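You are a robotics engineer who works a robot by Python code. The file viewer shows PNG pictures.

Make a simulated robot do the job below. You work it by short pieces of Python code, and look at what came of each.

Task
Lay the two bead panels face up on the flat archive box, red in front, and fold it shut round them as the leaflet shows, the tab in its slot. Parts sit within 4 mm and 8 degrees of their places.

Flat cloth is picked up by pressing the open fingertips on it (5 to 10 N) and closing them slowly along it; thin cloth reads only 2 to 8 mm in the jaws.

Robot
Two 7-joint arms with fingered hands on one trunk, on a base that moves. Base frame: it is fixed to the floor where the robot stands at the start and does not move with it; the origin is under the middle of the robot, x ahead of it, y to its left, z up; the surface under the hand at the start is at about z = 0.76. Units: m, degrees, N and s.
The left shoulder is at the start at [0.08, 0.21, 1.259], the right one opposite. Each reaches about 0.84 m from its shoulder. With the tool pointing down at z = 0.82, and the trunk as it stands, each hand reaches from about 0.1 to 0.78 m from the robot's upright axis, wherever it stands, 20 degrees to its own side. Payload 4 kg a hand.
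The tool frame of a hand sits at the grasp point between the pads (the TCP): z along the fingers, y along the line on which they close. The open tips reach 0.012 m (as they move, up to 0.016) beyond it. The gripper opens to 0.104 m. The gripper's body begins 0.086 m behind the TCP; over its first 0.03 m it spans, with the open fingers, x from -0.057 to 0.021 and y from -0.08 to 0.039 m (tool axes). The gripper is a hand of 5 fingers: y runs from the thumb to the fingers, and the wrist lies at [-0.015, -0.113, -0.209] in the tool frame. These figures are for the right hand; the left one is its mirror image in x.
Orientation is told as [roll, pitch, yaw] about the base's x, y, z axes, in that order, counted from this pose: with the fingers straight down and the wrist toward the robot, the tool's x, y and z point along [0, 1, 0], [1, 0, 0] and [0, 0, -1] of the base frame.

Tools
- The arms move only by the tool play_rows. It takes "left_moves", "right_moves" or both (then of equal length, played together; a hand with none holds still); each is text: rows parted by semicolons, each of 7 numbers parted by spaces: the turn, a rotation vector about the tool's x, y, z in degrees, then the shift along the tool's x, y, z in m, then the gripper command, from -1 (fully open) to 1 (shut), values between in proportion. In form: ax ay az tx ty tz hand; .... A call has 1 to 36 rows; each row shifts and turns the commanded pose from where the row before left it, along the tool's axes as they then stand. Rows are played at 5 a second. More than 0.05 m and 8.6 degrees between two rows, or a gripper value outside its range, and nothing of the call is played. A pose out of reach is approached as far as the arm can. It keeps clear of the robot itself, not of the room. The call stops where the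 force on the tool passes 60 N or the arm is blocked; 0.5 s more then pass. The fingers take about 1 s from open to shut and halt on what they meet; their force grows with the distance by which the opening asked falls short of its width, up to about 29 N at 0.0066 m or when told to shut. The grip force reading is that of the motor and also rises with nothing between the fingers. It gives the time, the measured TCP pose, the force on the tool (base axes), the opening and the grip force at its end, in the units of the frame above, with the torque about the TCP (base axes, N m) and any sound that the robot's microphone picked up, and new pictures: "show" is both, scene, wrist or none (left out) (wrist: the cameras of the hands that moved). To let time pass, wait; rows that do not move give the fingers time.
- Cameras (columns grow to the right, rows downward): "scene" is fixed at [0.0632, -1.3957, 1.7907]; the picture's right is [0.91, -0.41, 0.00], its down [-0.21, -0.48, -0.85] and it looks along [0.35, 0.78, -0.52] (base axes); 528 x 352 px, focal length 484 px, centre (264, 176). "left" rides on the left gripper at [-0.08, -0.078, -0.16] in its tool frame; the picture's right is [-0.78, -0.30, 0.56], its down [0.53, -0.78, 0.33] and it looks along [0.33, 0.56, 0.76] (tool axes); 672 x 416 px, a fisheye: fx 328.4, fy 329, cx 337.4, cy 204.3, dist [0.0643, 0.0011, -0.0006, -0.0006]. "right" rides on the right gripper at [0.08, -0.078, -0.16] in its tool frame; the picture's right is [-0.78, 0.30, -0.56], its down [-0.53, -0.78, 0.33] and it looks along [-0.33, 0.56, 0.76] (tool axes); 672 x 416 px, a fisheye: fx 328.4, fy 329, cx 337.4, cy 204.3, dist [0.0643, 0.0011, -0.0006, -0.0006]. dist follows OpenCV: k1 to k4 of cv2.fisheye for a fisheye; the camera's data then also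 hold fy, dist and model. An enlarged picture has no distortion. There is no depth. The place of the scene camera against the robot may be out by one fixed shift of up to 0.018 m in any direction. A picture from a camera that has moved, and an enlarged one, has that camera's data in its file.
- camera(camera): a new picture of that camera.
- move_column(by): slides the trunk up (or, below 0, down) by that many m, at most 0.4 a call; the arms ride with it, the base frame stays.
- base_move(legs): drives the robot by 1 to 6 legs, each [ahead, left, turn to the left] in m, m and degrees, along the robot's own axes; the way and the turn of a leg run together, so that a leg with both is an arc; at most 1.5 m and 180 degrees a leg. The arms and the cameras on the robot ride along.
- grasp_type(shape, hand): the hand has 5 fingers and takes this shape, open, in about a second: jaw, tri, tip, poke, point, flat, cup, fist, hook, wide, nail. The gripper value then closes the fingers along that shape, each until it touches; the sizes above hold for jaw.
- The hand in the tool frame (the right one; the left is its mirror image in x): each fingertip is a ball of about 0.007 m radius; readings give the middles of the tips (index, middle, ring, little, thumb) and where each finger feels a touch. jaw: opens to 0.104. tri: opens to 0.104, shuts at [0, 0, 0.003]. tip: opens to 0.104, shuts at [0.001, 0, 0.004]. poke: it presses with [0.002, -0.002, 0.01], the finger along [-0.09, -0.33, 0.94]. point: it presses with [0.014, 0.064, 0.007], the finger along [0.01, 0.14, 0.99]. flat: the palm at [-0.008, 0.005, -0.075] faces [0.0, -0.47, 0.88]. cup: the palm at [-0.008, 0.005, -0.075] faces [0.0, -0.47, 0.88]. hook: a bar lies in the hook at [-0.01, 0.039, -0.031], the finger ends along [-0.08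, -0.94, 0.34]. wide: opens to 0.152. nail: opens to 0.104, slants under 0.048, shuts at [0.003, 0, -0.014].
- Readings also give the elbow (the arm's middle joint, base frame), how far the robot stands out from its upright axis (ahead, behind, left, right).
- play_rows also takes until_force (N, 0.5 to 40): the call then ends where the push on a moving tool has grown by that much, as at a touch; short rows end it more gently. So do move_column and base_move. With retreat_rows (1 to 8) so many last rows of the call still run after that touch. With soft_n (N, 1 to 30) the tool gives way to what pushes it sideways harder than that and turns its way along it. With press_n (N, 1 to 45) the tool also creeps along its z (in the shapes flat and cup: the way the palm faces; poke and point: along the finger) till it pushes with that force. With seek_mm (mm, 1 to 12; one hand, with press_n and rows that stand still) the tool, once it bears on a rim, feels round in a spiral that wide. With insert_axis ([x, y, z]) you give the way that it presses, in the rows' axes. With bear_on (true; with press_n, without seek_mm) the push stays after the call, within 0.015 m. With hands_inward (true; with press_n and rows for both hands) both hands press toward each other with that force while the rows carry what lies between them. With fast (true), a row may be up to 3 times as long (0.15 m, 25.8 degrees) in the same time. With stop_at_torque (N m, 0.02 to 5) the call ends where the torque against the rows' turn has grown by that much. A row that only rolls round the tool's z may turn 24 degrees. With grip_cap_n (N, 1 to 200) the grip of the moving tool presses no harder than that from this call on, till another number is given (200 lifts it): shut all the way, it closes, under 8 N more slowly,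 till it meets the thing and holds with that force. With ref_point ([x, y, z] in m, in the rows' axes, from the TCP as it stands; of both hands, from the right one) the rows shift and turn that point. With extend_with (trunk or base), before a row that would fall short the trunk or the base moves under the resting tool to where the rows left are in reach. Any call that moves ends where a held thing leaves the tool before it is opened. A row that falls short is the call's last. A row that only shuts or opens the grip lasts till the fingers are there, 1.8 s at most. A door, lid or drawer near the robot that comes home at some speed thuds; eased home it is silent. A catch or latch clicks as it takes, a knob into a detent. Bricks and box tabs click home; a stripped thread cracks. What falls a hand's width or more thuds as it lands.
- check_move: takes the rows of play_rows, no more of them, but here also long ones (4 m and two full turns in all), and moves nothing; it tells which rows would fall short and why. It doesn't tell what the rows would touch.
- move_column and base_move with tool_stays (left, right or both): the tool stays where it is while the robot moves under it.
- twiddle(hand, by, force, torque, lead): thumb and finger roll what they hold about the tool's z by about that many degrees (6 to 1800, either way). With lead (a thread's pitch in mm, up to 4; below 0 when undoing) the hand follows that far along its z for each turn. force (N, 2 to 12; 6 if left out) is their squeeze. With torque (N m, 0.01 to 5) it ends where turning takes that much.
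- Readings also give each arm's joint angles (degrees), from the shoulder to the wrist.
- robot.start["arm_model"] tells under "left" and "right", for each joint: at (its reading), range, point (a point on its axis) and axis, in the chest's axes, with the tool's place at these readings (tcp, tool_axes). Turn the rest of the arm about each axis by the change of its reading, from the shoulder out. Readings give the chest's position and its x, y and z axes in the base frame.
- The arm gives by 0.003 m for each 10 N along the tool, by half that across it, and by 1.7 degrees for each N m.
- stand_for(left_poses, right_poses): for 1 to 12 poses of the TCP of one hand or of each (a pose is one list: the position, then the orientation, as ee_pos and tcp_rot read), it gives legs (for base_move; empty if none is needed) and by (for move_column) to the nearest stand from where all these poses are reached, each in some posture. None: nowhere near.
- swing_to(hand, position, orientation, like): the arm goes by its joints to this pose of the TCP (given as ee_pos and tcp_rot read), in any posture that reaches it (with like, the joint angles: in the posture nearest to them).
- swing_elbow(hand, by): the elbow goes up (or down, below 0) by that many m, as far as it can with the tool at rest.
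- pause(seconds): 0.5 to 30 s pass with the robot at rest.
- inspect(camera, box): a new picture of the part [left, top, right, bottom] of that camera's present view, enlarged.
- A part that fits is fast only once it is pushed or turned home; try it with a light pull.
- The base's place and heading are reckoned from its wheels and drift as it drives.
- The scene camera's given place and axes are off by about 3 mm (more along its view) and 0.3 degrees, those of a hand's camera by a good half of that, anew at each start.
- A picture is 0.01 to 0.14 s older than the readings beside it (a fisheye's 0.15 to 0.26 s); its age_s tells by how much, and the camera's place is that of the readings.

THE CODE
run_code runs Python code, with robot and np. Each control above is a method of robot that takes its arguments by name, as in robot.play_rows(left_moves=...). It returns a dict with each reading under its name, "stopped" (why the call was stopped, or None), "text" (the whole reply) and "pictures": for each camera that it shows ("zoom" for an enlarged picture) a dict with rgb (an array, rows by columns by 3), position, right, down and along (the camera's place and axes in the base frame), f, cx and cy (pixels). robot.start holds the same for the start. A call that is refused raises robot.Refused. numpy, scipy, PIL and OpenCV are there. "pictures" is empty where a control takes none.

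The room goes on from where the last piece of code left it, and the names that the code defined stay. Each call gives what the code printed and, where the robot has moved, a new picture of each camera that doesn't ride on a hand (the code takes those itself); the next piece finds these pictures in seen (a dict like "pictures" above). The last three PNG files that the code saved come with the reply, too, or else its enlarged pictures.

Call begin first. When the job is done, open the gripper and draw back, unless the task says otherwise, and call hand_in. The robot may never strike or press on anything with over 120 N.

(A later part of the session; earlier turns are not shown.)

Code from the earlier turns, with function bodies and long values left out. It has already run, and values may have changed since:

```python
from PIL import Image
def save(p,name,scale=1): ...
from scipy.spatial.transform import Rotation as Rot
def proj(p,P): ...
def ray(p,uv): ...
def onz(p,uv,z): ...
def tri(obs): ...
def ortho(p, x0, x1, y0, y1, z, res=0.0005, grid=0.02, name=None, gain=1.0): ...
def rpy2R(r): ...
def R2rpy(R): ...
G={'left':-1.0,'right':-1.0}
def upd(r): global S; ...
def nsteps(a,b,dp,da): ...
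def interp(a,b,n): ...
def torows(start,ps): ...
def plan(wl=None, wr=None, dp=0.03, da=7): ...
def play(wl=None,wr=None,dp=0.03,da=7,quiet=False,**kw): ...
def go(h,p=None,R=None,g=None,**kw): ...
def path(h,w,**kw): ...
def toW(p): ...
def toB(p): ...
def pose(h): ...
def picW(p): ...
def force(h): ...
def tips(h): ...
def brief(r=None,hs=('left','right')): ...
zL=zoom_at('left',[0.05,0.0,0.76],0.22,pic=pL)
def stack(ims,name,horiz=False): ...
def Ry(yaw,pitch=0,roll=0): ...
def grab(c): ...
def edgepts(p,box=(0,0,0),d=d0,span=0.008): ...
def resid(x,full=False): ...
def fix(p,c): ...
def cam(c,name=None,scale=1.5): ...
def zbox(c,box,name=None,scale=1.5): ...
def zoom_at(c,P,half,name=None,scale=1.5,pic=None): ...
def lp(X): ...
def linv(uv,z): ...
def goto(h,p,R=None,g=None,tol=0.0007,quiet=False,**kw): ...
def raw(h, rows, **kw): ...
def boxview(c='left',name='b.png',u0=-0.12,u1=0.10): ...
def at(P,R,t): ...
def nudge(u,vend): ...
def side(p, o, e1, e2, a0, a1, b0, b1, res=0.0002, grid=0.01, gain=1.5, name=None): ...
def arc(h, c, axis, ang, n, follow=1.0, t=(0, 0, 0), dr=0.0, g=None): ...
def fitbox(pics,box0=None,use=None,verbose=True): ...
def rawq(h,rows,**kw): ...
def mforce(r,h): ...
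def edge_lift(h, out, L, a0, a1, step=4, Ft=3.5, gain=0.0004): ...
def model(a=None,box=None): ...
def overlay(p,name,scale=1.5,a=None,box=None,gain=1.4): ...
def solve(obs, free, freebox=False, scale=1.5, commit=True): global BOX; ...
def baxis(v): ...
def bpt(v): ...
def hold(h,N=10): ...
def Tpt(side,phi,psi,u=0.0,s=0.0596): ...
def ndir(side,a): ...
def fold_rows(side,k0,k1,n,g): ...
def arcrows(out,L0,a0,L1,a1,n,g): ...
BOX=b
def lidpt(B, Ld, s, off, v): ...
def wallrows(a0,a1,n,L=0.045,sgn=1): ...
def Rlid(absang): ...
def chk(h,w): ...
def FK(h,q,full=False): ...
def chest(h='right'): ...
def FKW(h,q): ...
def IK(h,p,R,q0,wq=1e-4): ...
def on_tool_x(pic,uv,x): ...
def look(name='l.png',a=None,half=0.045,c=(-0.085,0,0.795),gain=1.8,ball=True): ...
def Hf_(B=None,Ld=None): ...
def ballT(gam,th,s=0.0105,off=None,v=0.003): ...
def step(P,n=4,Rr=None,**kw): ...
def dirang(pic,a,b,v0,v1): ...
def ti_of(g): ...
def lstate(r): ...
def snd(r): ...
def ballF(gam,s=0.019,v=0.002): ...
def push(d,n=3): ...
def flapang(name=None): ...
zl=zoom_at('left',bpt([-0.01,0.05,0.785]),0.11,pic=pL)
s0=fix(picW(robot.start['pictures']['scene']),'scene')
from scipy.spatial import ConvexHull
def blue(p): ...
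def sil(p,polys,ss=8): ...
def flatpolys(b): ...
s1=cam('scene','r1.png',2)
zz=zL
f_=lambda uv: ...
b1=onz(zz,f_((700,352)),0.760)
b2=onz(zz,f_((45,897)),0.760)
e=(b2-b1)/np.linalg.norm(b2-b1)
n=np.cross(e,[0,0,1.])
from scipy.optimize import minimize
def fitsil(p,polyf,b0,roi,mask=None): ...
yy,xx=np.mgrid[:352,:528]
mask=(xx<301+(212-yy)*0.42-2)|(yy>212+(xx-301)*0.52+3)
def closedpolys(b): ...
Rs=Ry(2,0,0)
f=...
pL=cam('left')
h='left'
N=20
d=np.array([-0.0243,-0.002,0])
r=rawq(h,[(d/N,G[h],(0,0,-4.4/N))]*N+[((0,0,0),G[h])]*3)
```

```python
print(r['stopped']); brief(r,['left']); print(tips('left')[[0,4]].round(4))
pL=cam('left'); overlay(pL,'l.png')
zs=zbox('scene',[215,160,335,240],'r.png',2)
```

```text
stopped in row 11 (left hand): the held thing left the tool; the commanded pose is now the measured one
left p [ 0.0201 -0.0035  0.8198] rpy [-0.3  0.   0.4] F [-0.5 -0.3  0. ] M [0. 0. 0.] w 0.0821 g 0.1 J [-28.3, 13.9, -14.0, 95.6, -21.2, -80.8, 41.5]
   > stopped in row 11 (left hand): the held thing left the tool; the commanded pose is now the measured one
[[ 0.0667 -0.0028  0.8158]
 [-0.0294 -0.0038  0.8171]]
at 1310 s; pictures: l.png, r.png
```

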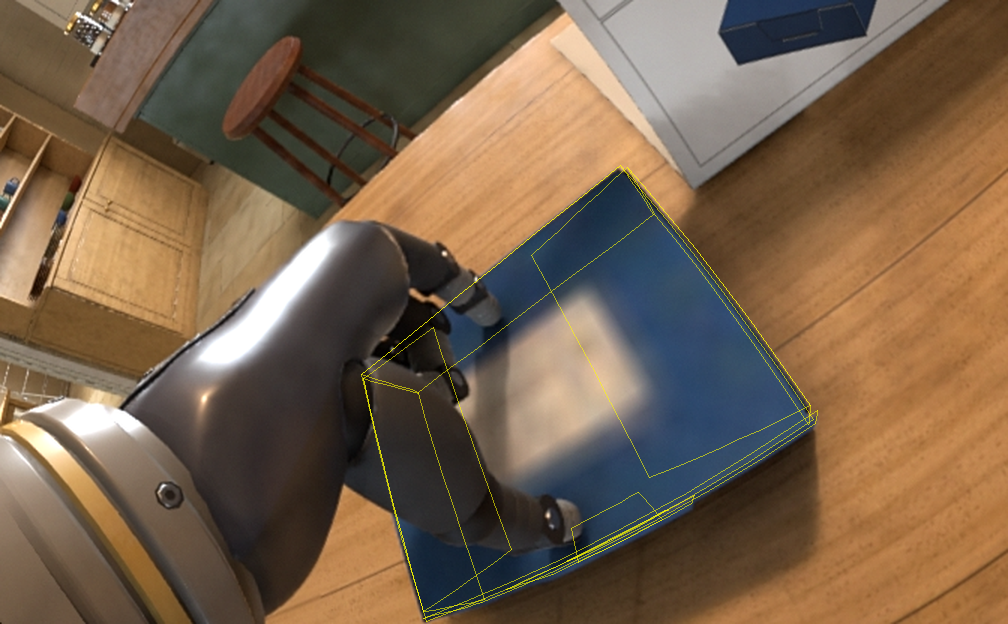

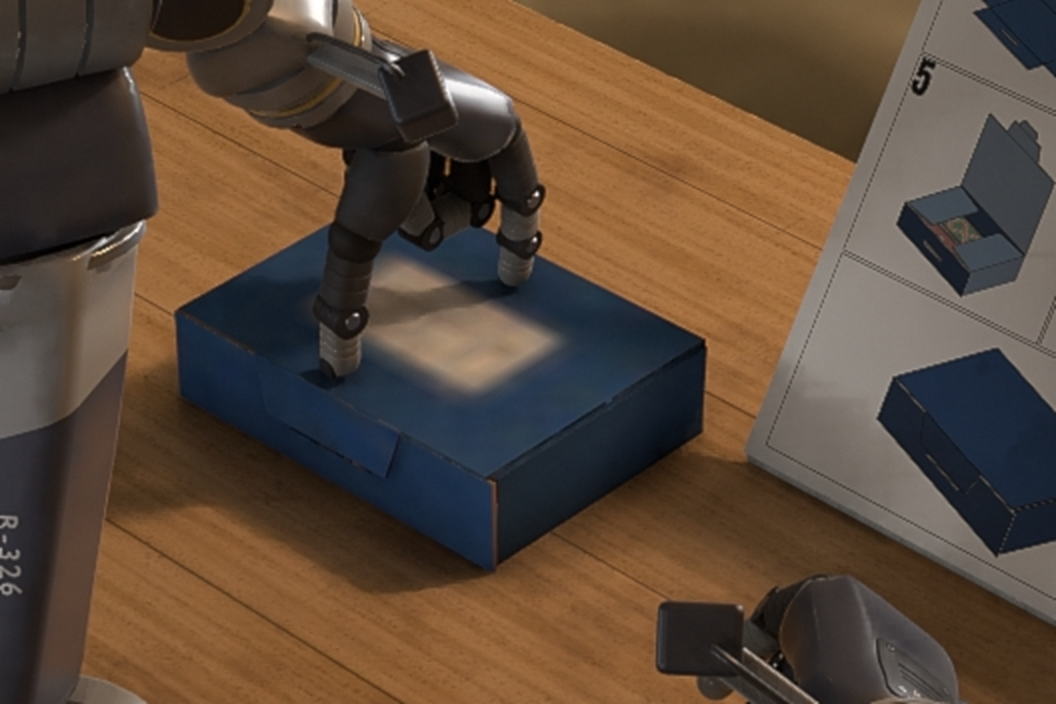

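```python
h='left'
r=rawq(h,[((0,0,0.005),G[h])]*4)
r=rawq(h,[((0,0,0.002),-0.3)]*4+[((0,0,0),-0.3)]*2)
p,R=pose(h); ti=R.T@(tips(h)[0]-p)
Rp=Ry(0,20,0)
w=[(at([0.114,-0.028,0.835],Rp,ti),Rp,None),(at([0.114,-0.028,0.798],Rp,ti),Rp,None)]
chk(h,w+[(at([0.079,-0.028,0.798],Rp,ti),Rp,None)])
r=path(h,w[:1],dp=0.015,da=4,quiet=True)
r=path(h,w[1:],dp=0.005,until_force=3); print(tips(h).round(4))
zs=zbox('scene',[215,160,335,240],'r.png',2)
```

```text
every row is in reach
left fingertips at the last pose, as now bent (base frame): [[0.742, -0.062, 0.798], [0.715, -0.061, 0.861], [0.71, -0.046, 0.871], [0.708, -0.034, 0.877], [0.669, -0.086, 0.827]]
left p [ 0.0786 -0.0268  0.8165] rpy [ 0.1 19.8 -0.1] F [ 0.4  0.1 -0.1] M [-0.03 -0.01  0.  ] w 0.0666 g 0.1 J [-26.7, 37.5, -7.4, 67.1, -4.8, -89.8, 32.6]
[[ 0.1156 -0.0266  0.7995]
 [ 0.0911 -0.0176  0.8624]
 [ 0.0916 -0.0024  0.8714]
 [ 0.0918  0.0102  0.8779]
 [ 0.0392 -0.0268  0.8279]]
at 1316 s; pictures: scene, r.png
```

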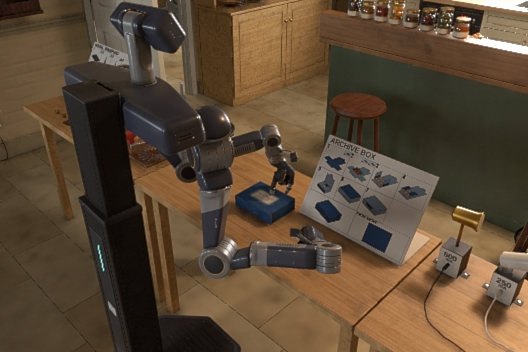

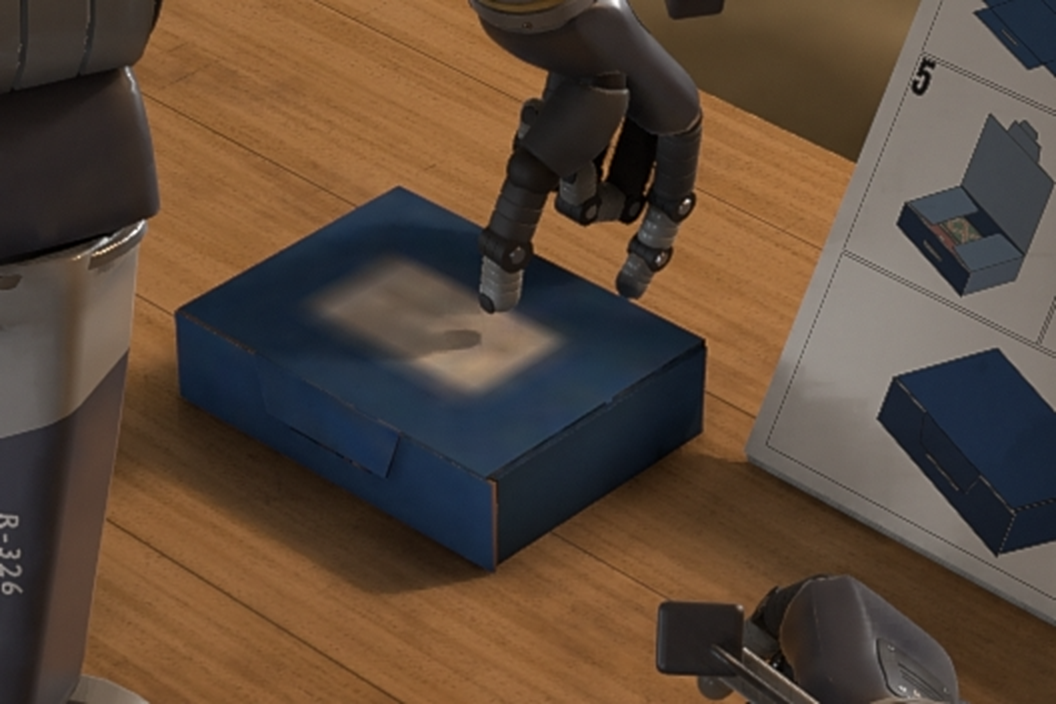

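```python
h='left'
zs0=zs
r=rawq(h,[((-0.001,0,0),G[h])]*25+[((0,0,0),G[h])]*3,until_force=4); print(r['stopped'],force(h).round(1),tips(h)[0].round(4),snd(r))
def boxnow():
    z=zbox('scene',[215,160,335,240],'r.png',2)
    global s1
    def cp(b):
        X=np.array([[u_,v_,z_] for u_ in(-0.0675,0.0667) for v_ in(-0.0905,0.0905) for z_ in(0.7605,0.8085)])
        X=X@Rot.from_euler('z',b[2]).as_matrix().T+[b[0],b[1],0]; uv=proj(z,X); return [X[ConvexHull(uv).vertices]]
    return z,cp
def boxfit(z,cp,b0):
    c=proj(z,[b0[0]/1000,b0[1]/1000,0.8085]); m=np.hypot(xx-c[0],(yy-c[1])*1.6)>90
    m&=~((xx>230)&(xx<345)&(yy<165))
    Bm=blue(z); m&=(xx>78)&(xx<372)&(yy>70)&(yy<320)&~((xx>320)&(yy>275))
    def cost(x):
        M=sil(z,cp(np.array([x[0]/1000,x[1]/1000,np.radians(x[2])])),ss=3)
        A_=np.c_[M[m],np.ones(m.sum())]; c_=np.linalg.lstsq(A_,Bm[m],rcond=None)[0]; return ((A_@c_-Bm[m])**2).sum()
    s=minimize(cost,b0,method='Nelder-Mead',options=dict(initial_simplex=np.array(b0)+np.r_[np.zeros((1,3)),np.diag([5,5,2])],xatol=0.1,fatol=1e-2)); return s.x.round(1)
z,cp=boxnow()
print('before',boxfit(zs0,cp,[4,4,3.5]),'now',boxfit(z,cp,[-8,4,2]))
```

```text
None [0.7 0.5 0.2] [ 0.0917 -0.0261  0.7983] []
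before [7.2 2.6 4. ] now [-3.1  4.9  1.9]
at 1322 s; pictures: scene, r.png
```

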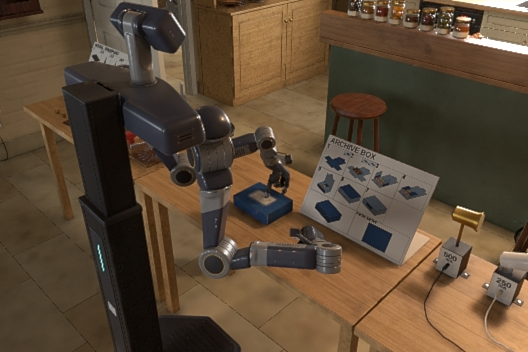

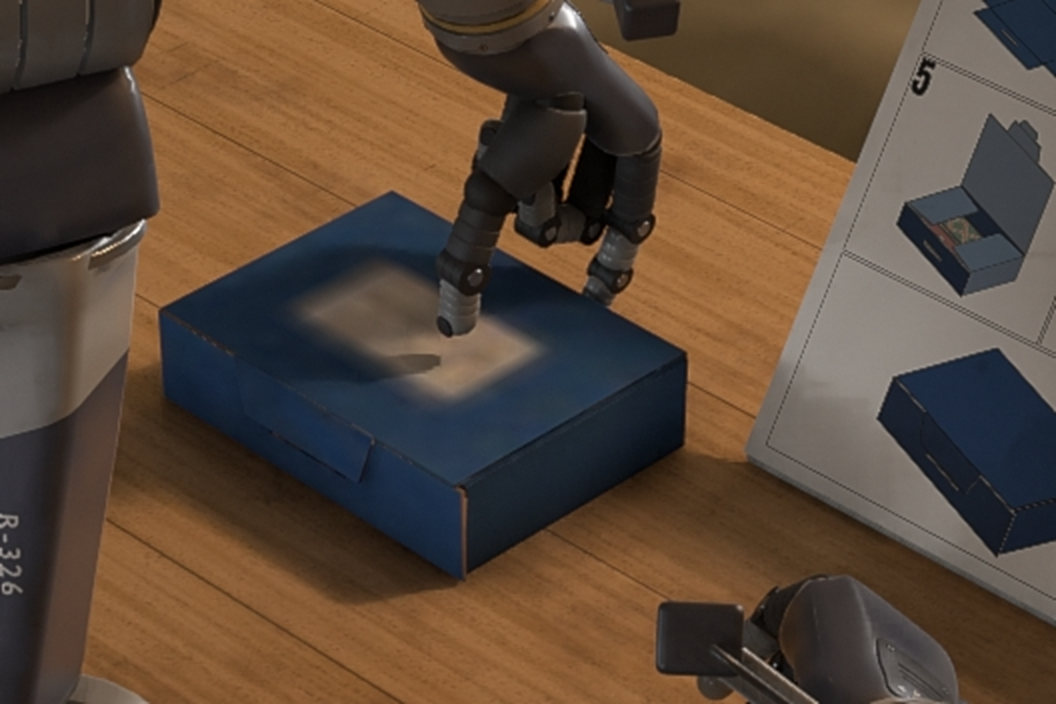

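```python
h='left'
r=rawq(h,[((0.002,0,0),G[h])]*3+[((0,0.005,0),G[h])]*5+[((-0.001,0,0),G[h])]*6+[((-0.001,-0.0005,0),G[h])]*14+[((0,0,0),G[h])]*2,until_force=4); print(r['stopped'],force(h).round(1),tips(h)[0].round(4),snd(r))
r=rawq(h,[((0.003,0,0),G[h])]*3+[((0.001,0,0.01),G[h])]*6)
r=go(h,[-0.03,0.20,0.88],Ry(-25,-8,-30),g=-1,dp=0.02,da=5)
z,cp=boxnow(); print('now',boxfit(z,cp,[-16,1,0]),'aim',np.array([7.2,2.6,4.0])+[-23.3,-2.0,-4.1])
BOX=np.array([0.0281-0.0233,-0.0042-0.002,0.0])
pL=cam('left'); zl=zoom_at('left',bpt([-0.01,0.02,0.785]),0.13,pic=pL); overlay(zl,'l.png',gain=1.6)
```

```text
None [-0.1  1.  -0.5] [ 0.0793 -0.0065  0.7999] []
left p [-0.0313  0.2015  0.8816] rpy [-30.3  -7.9 -24.7] F [ 0.3 -0.  -0.2] M [ 0.   -0.02 -0.05] w 0.0981 g 0.1 J [11.2, 5.3, 21.0, 106.7, 52.5, -101.0, -32.6]
now [-14.    3.5  -0.8] aim [-16.1   0.6  -0.1]
at 1333 s; pictures: scene, r.png, l.png
```

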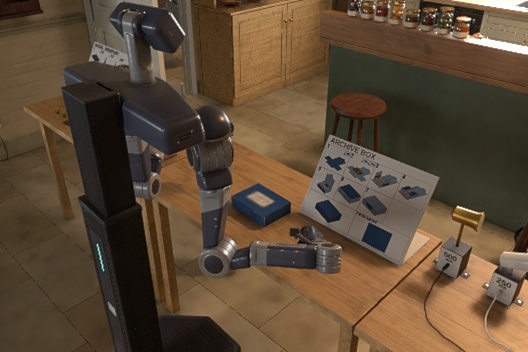

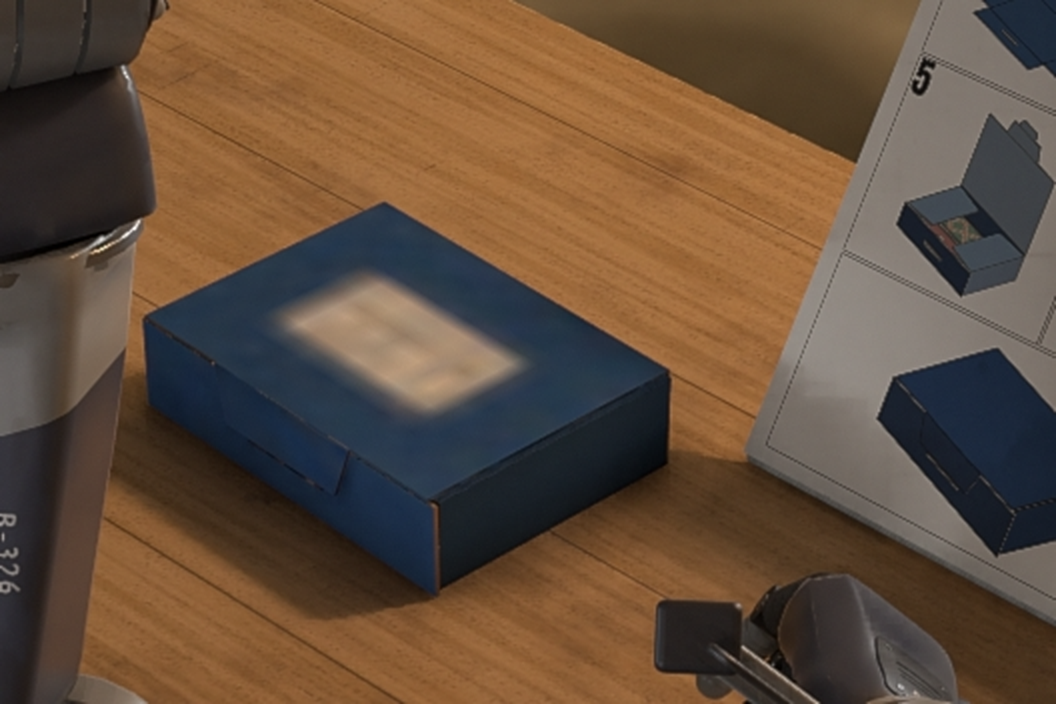

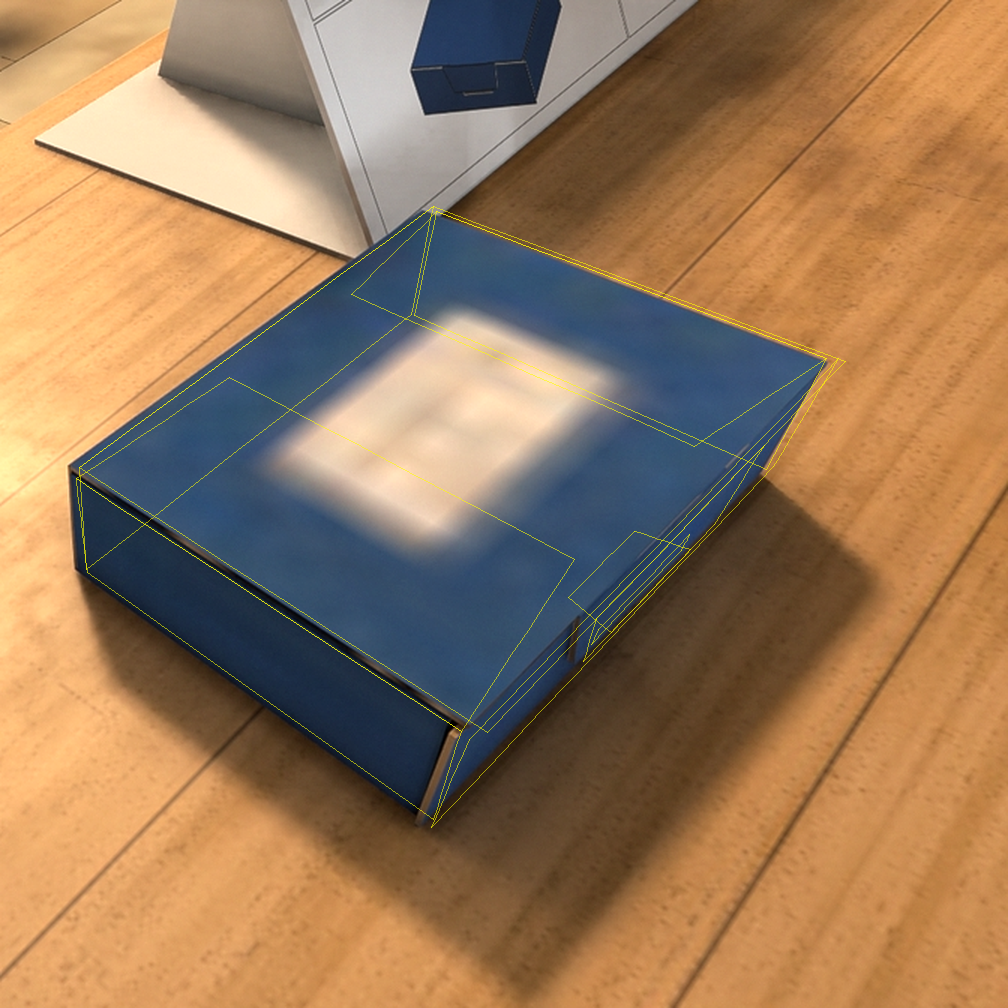

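```python
r=play([(np.array([-0.06,0.22,0.94]),Ry(-15,-8,-15),-1)],[(np.array([-0.09,-0.27,0.93]),Ry(15,-15,25),-1)],dp=0.015,da=4)
r=upd(robot.pause(seconds=20)); print(snd(r))
s1=cam('scene')
W_=Image.new('RGB',(792,1056)); W_.paste(Image.fromarray(s0['rgb']).resize((792,528),Image.LANCZOS),(0,0)); W_.paste(Image.fromarray(s1['rgb']).resize((792,528),Image.LANCZOS),(0,528)); W_.save('a.png')
zr=zoom_at('right',bpt([-0.02,0,0.785]),0.13); Image.fromarray(np.clip(zr['rgb']*1.7,0,255).astype(np.uint8)).resize((1008,1008),Image.LANCZOS).save('r.png')
zl=zoom_at('left',bpt([-0.02,0,0.785]),0.13); Image.fromarray(np.clip(zl['rgb']*1.7,0,255).astype(np.uint8)).resize((1008,1008),Image.LANCZOS).save('l.png')
```

```text
left p [-0.0579  0.2187  0.9378] rpy [-14.9  -8.2 -15. ] F [0.  0.6 0. ] M [ 0.01 -0.01  0.  ] w 0.0981 g 0.1 J [10.2, -0.4, 20.0, 130.7, 40.9, -99.5, -22.3]
right p [-0.0893 -0.2707  0.9303] rpy [ 25.  -15.   14.7] F [-0.1  0.3  0.1] M [-0.    0.02  0.01] w 0.1033 g 0.0 J [93.8, 5.1, -36.9, 116.5, 65.9, -108.8, -36.3]
[]
at 1356 s; pictures: scene, a.png, r.png, l.png
```

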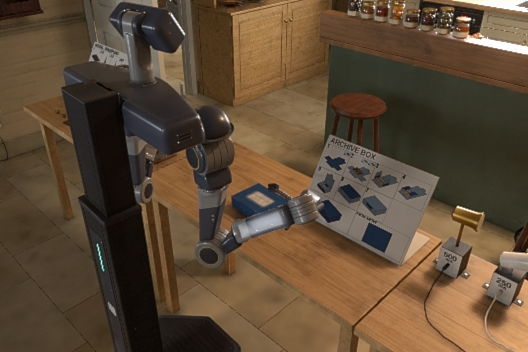

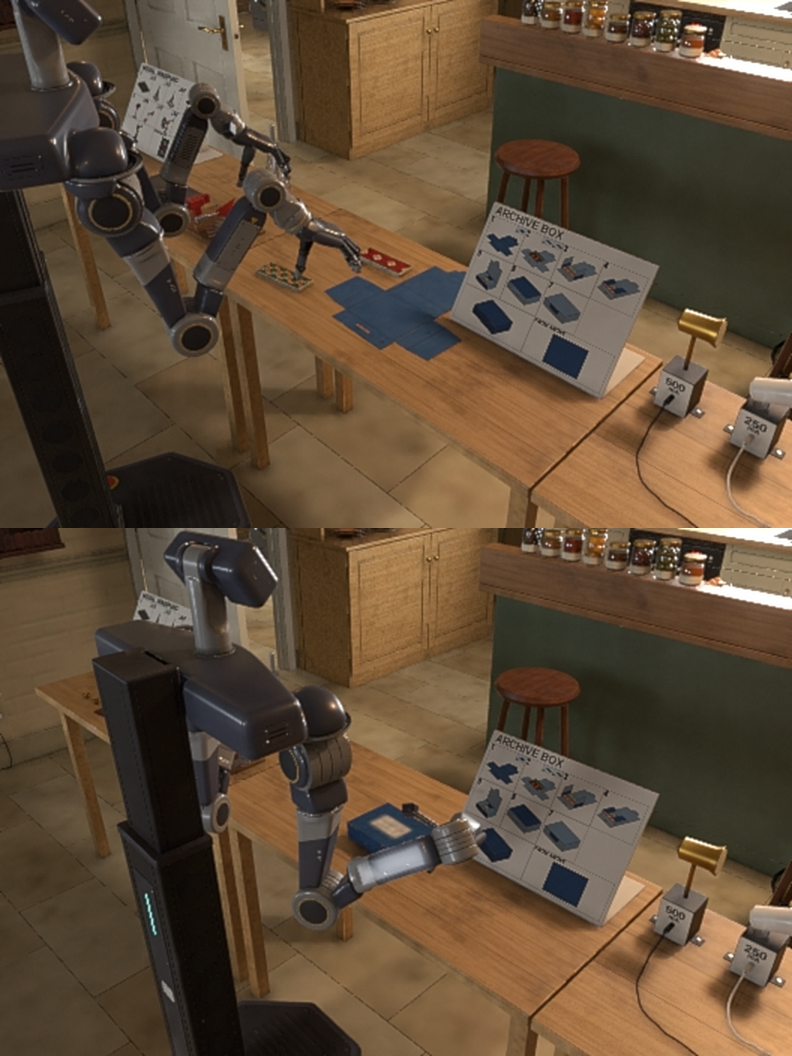

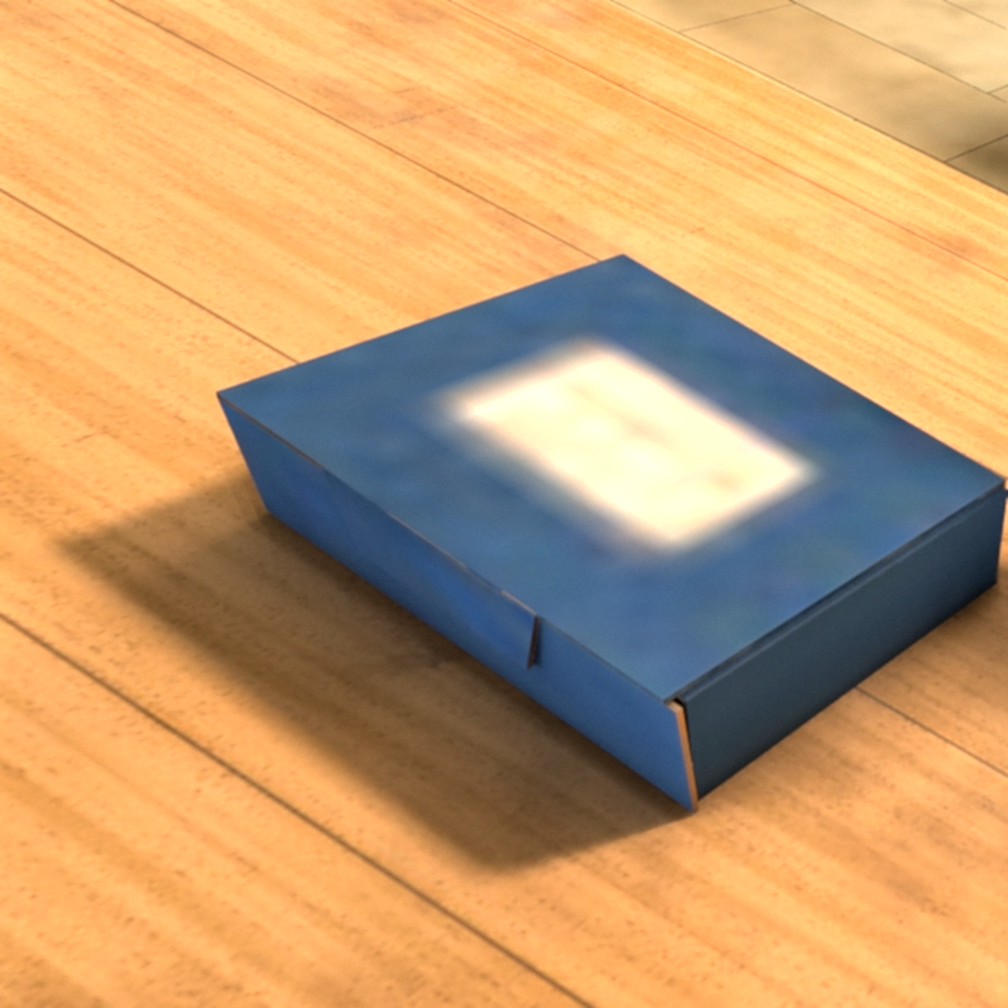

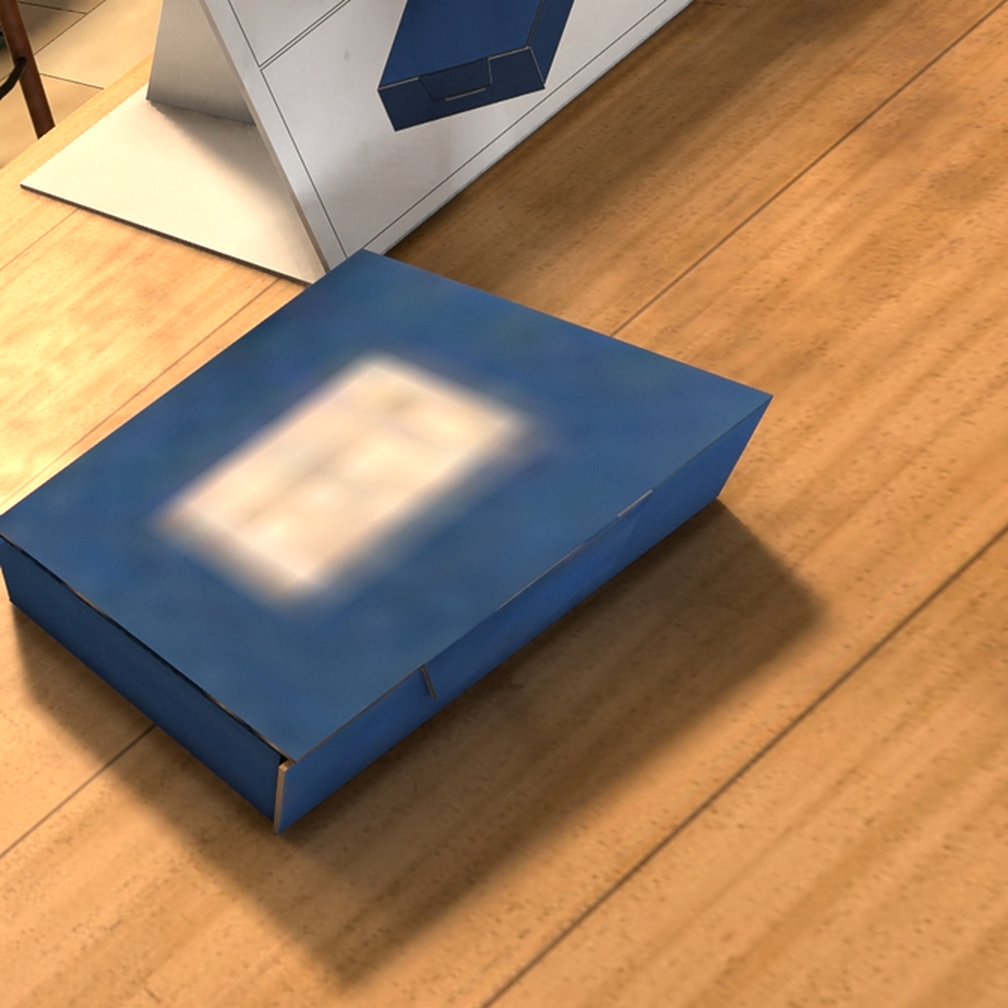

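Request:
hand_in()

```text
Handed in.
```

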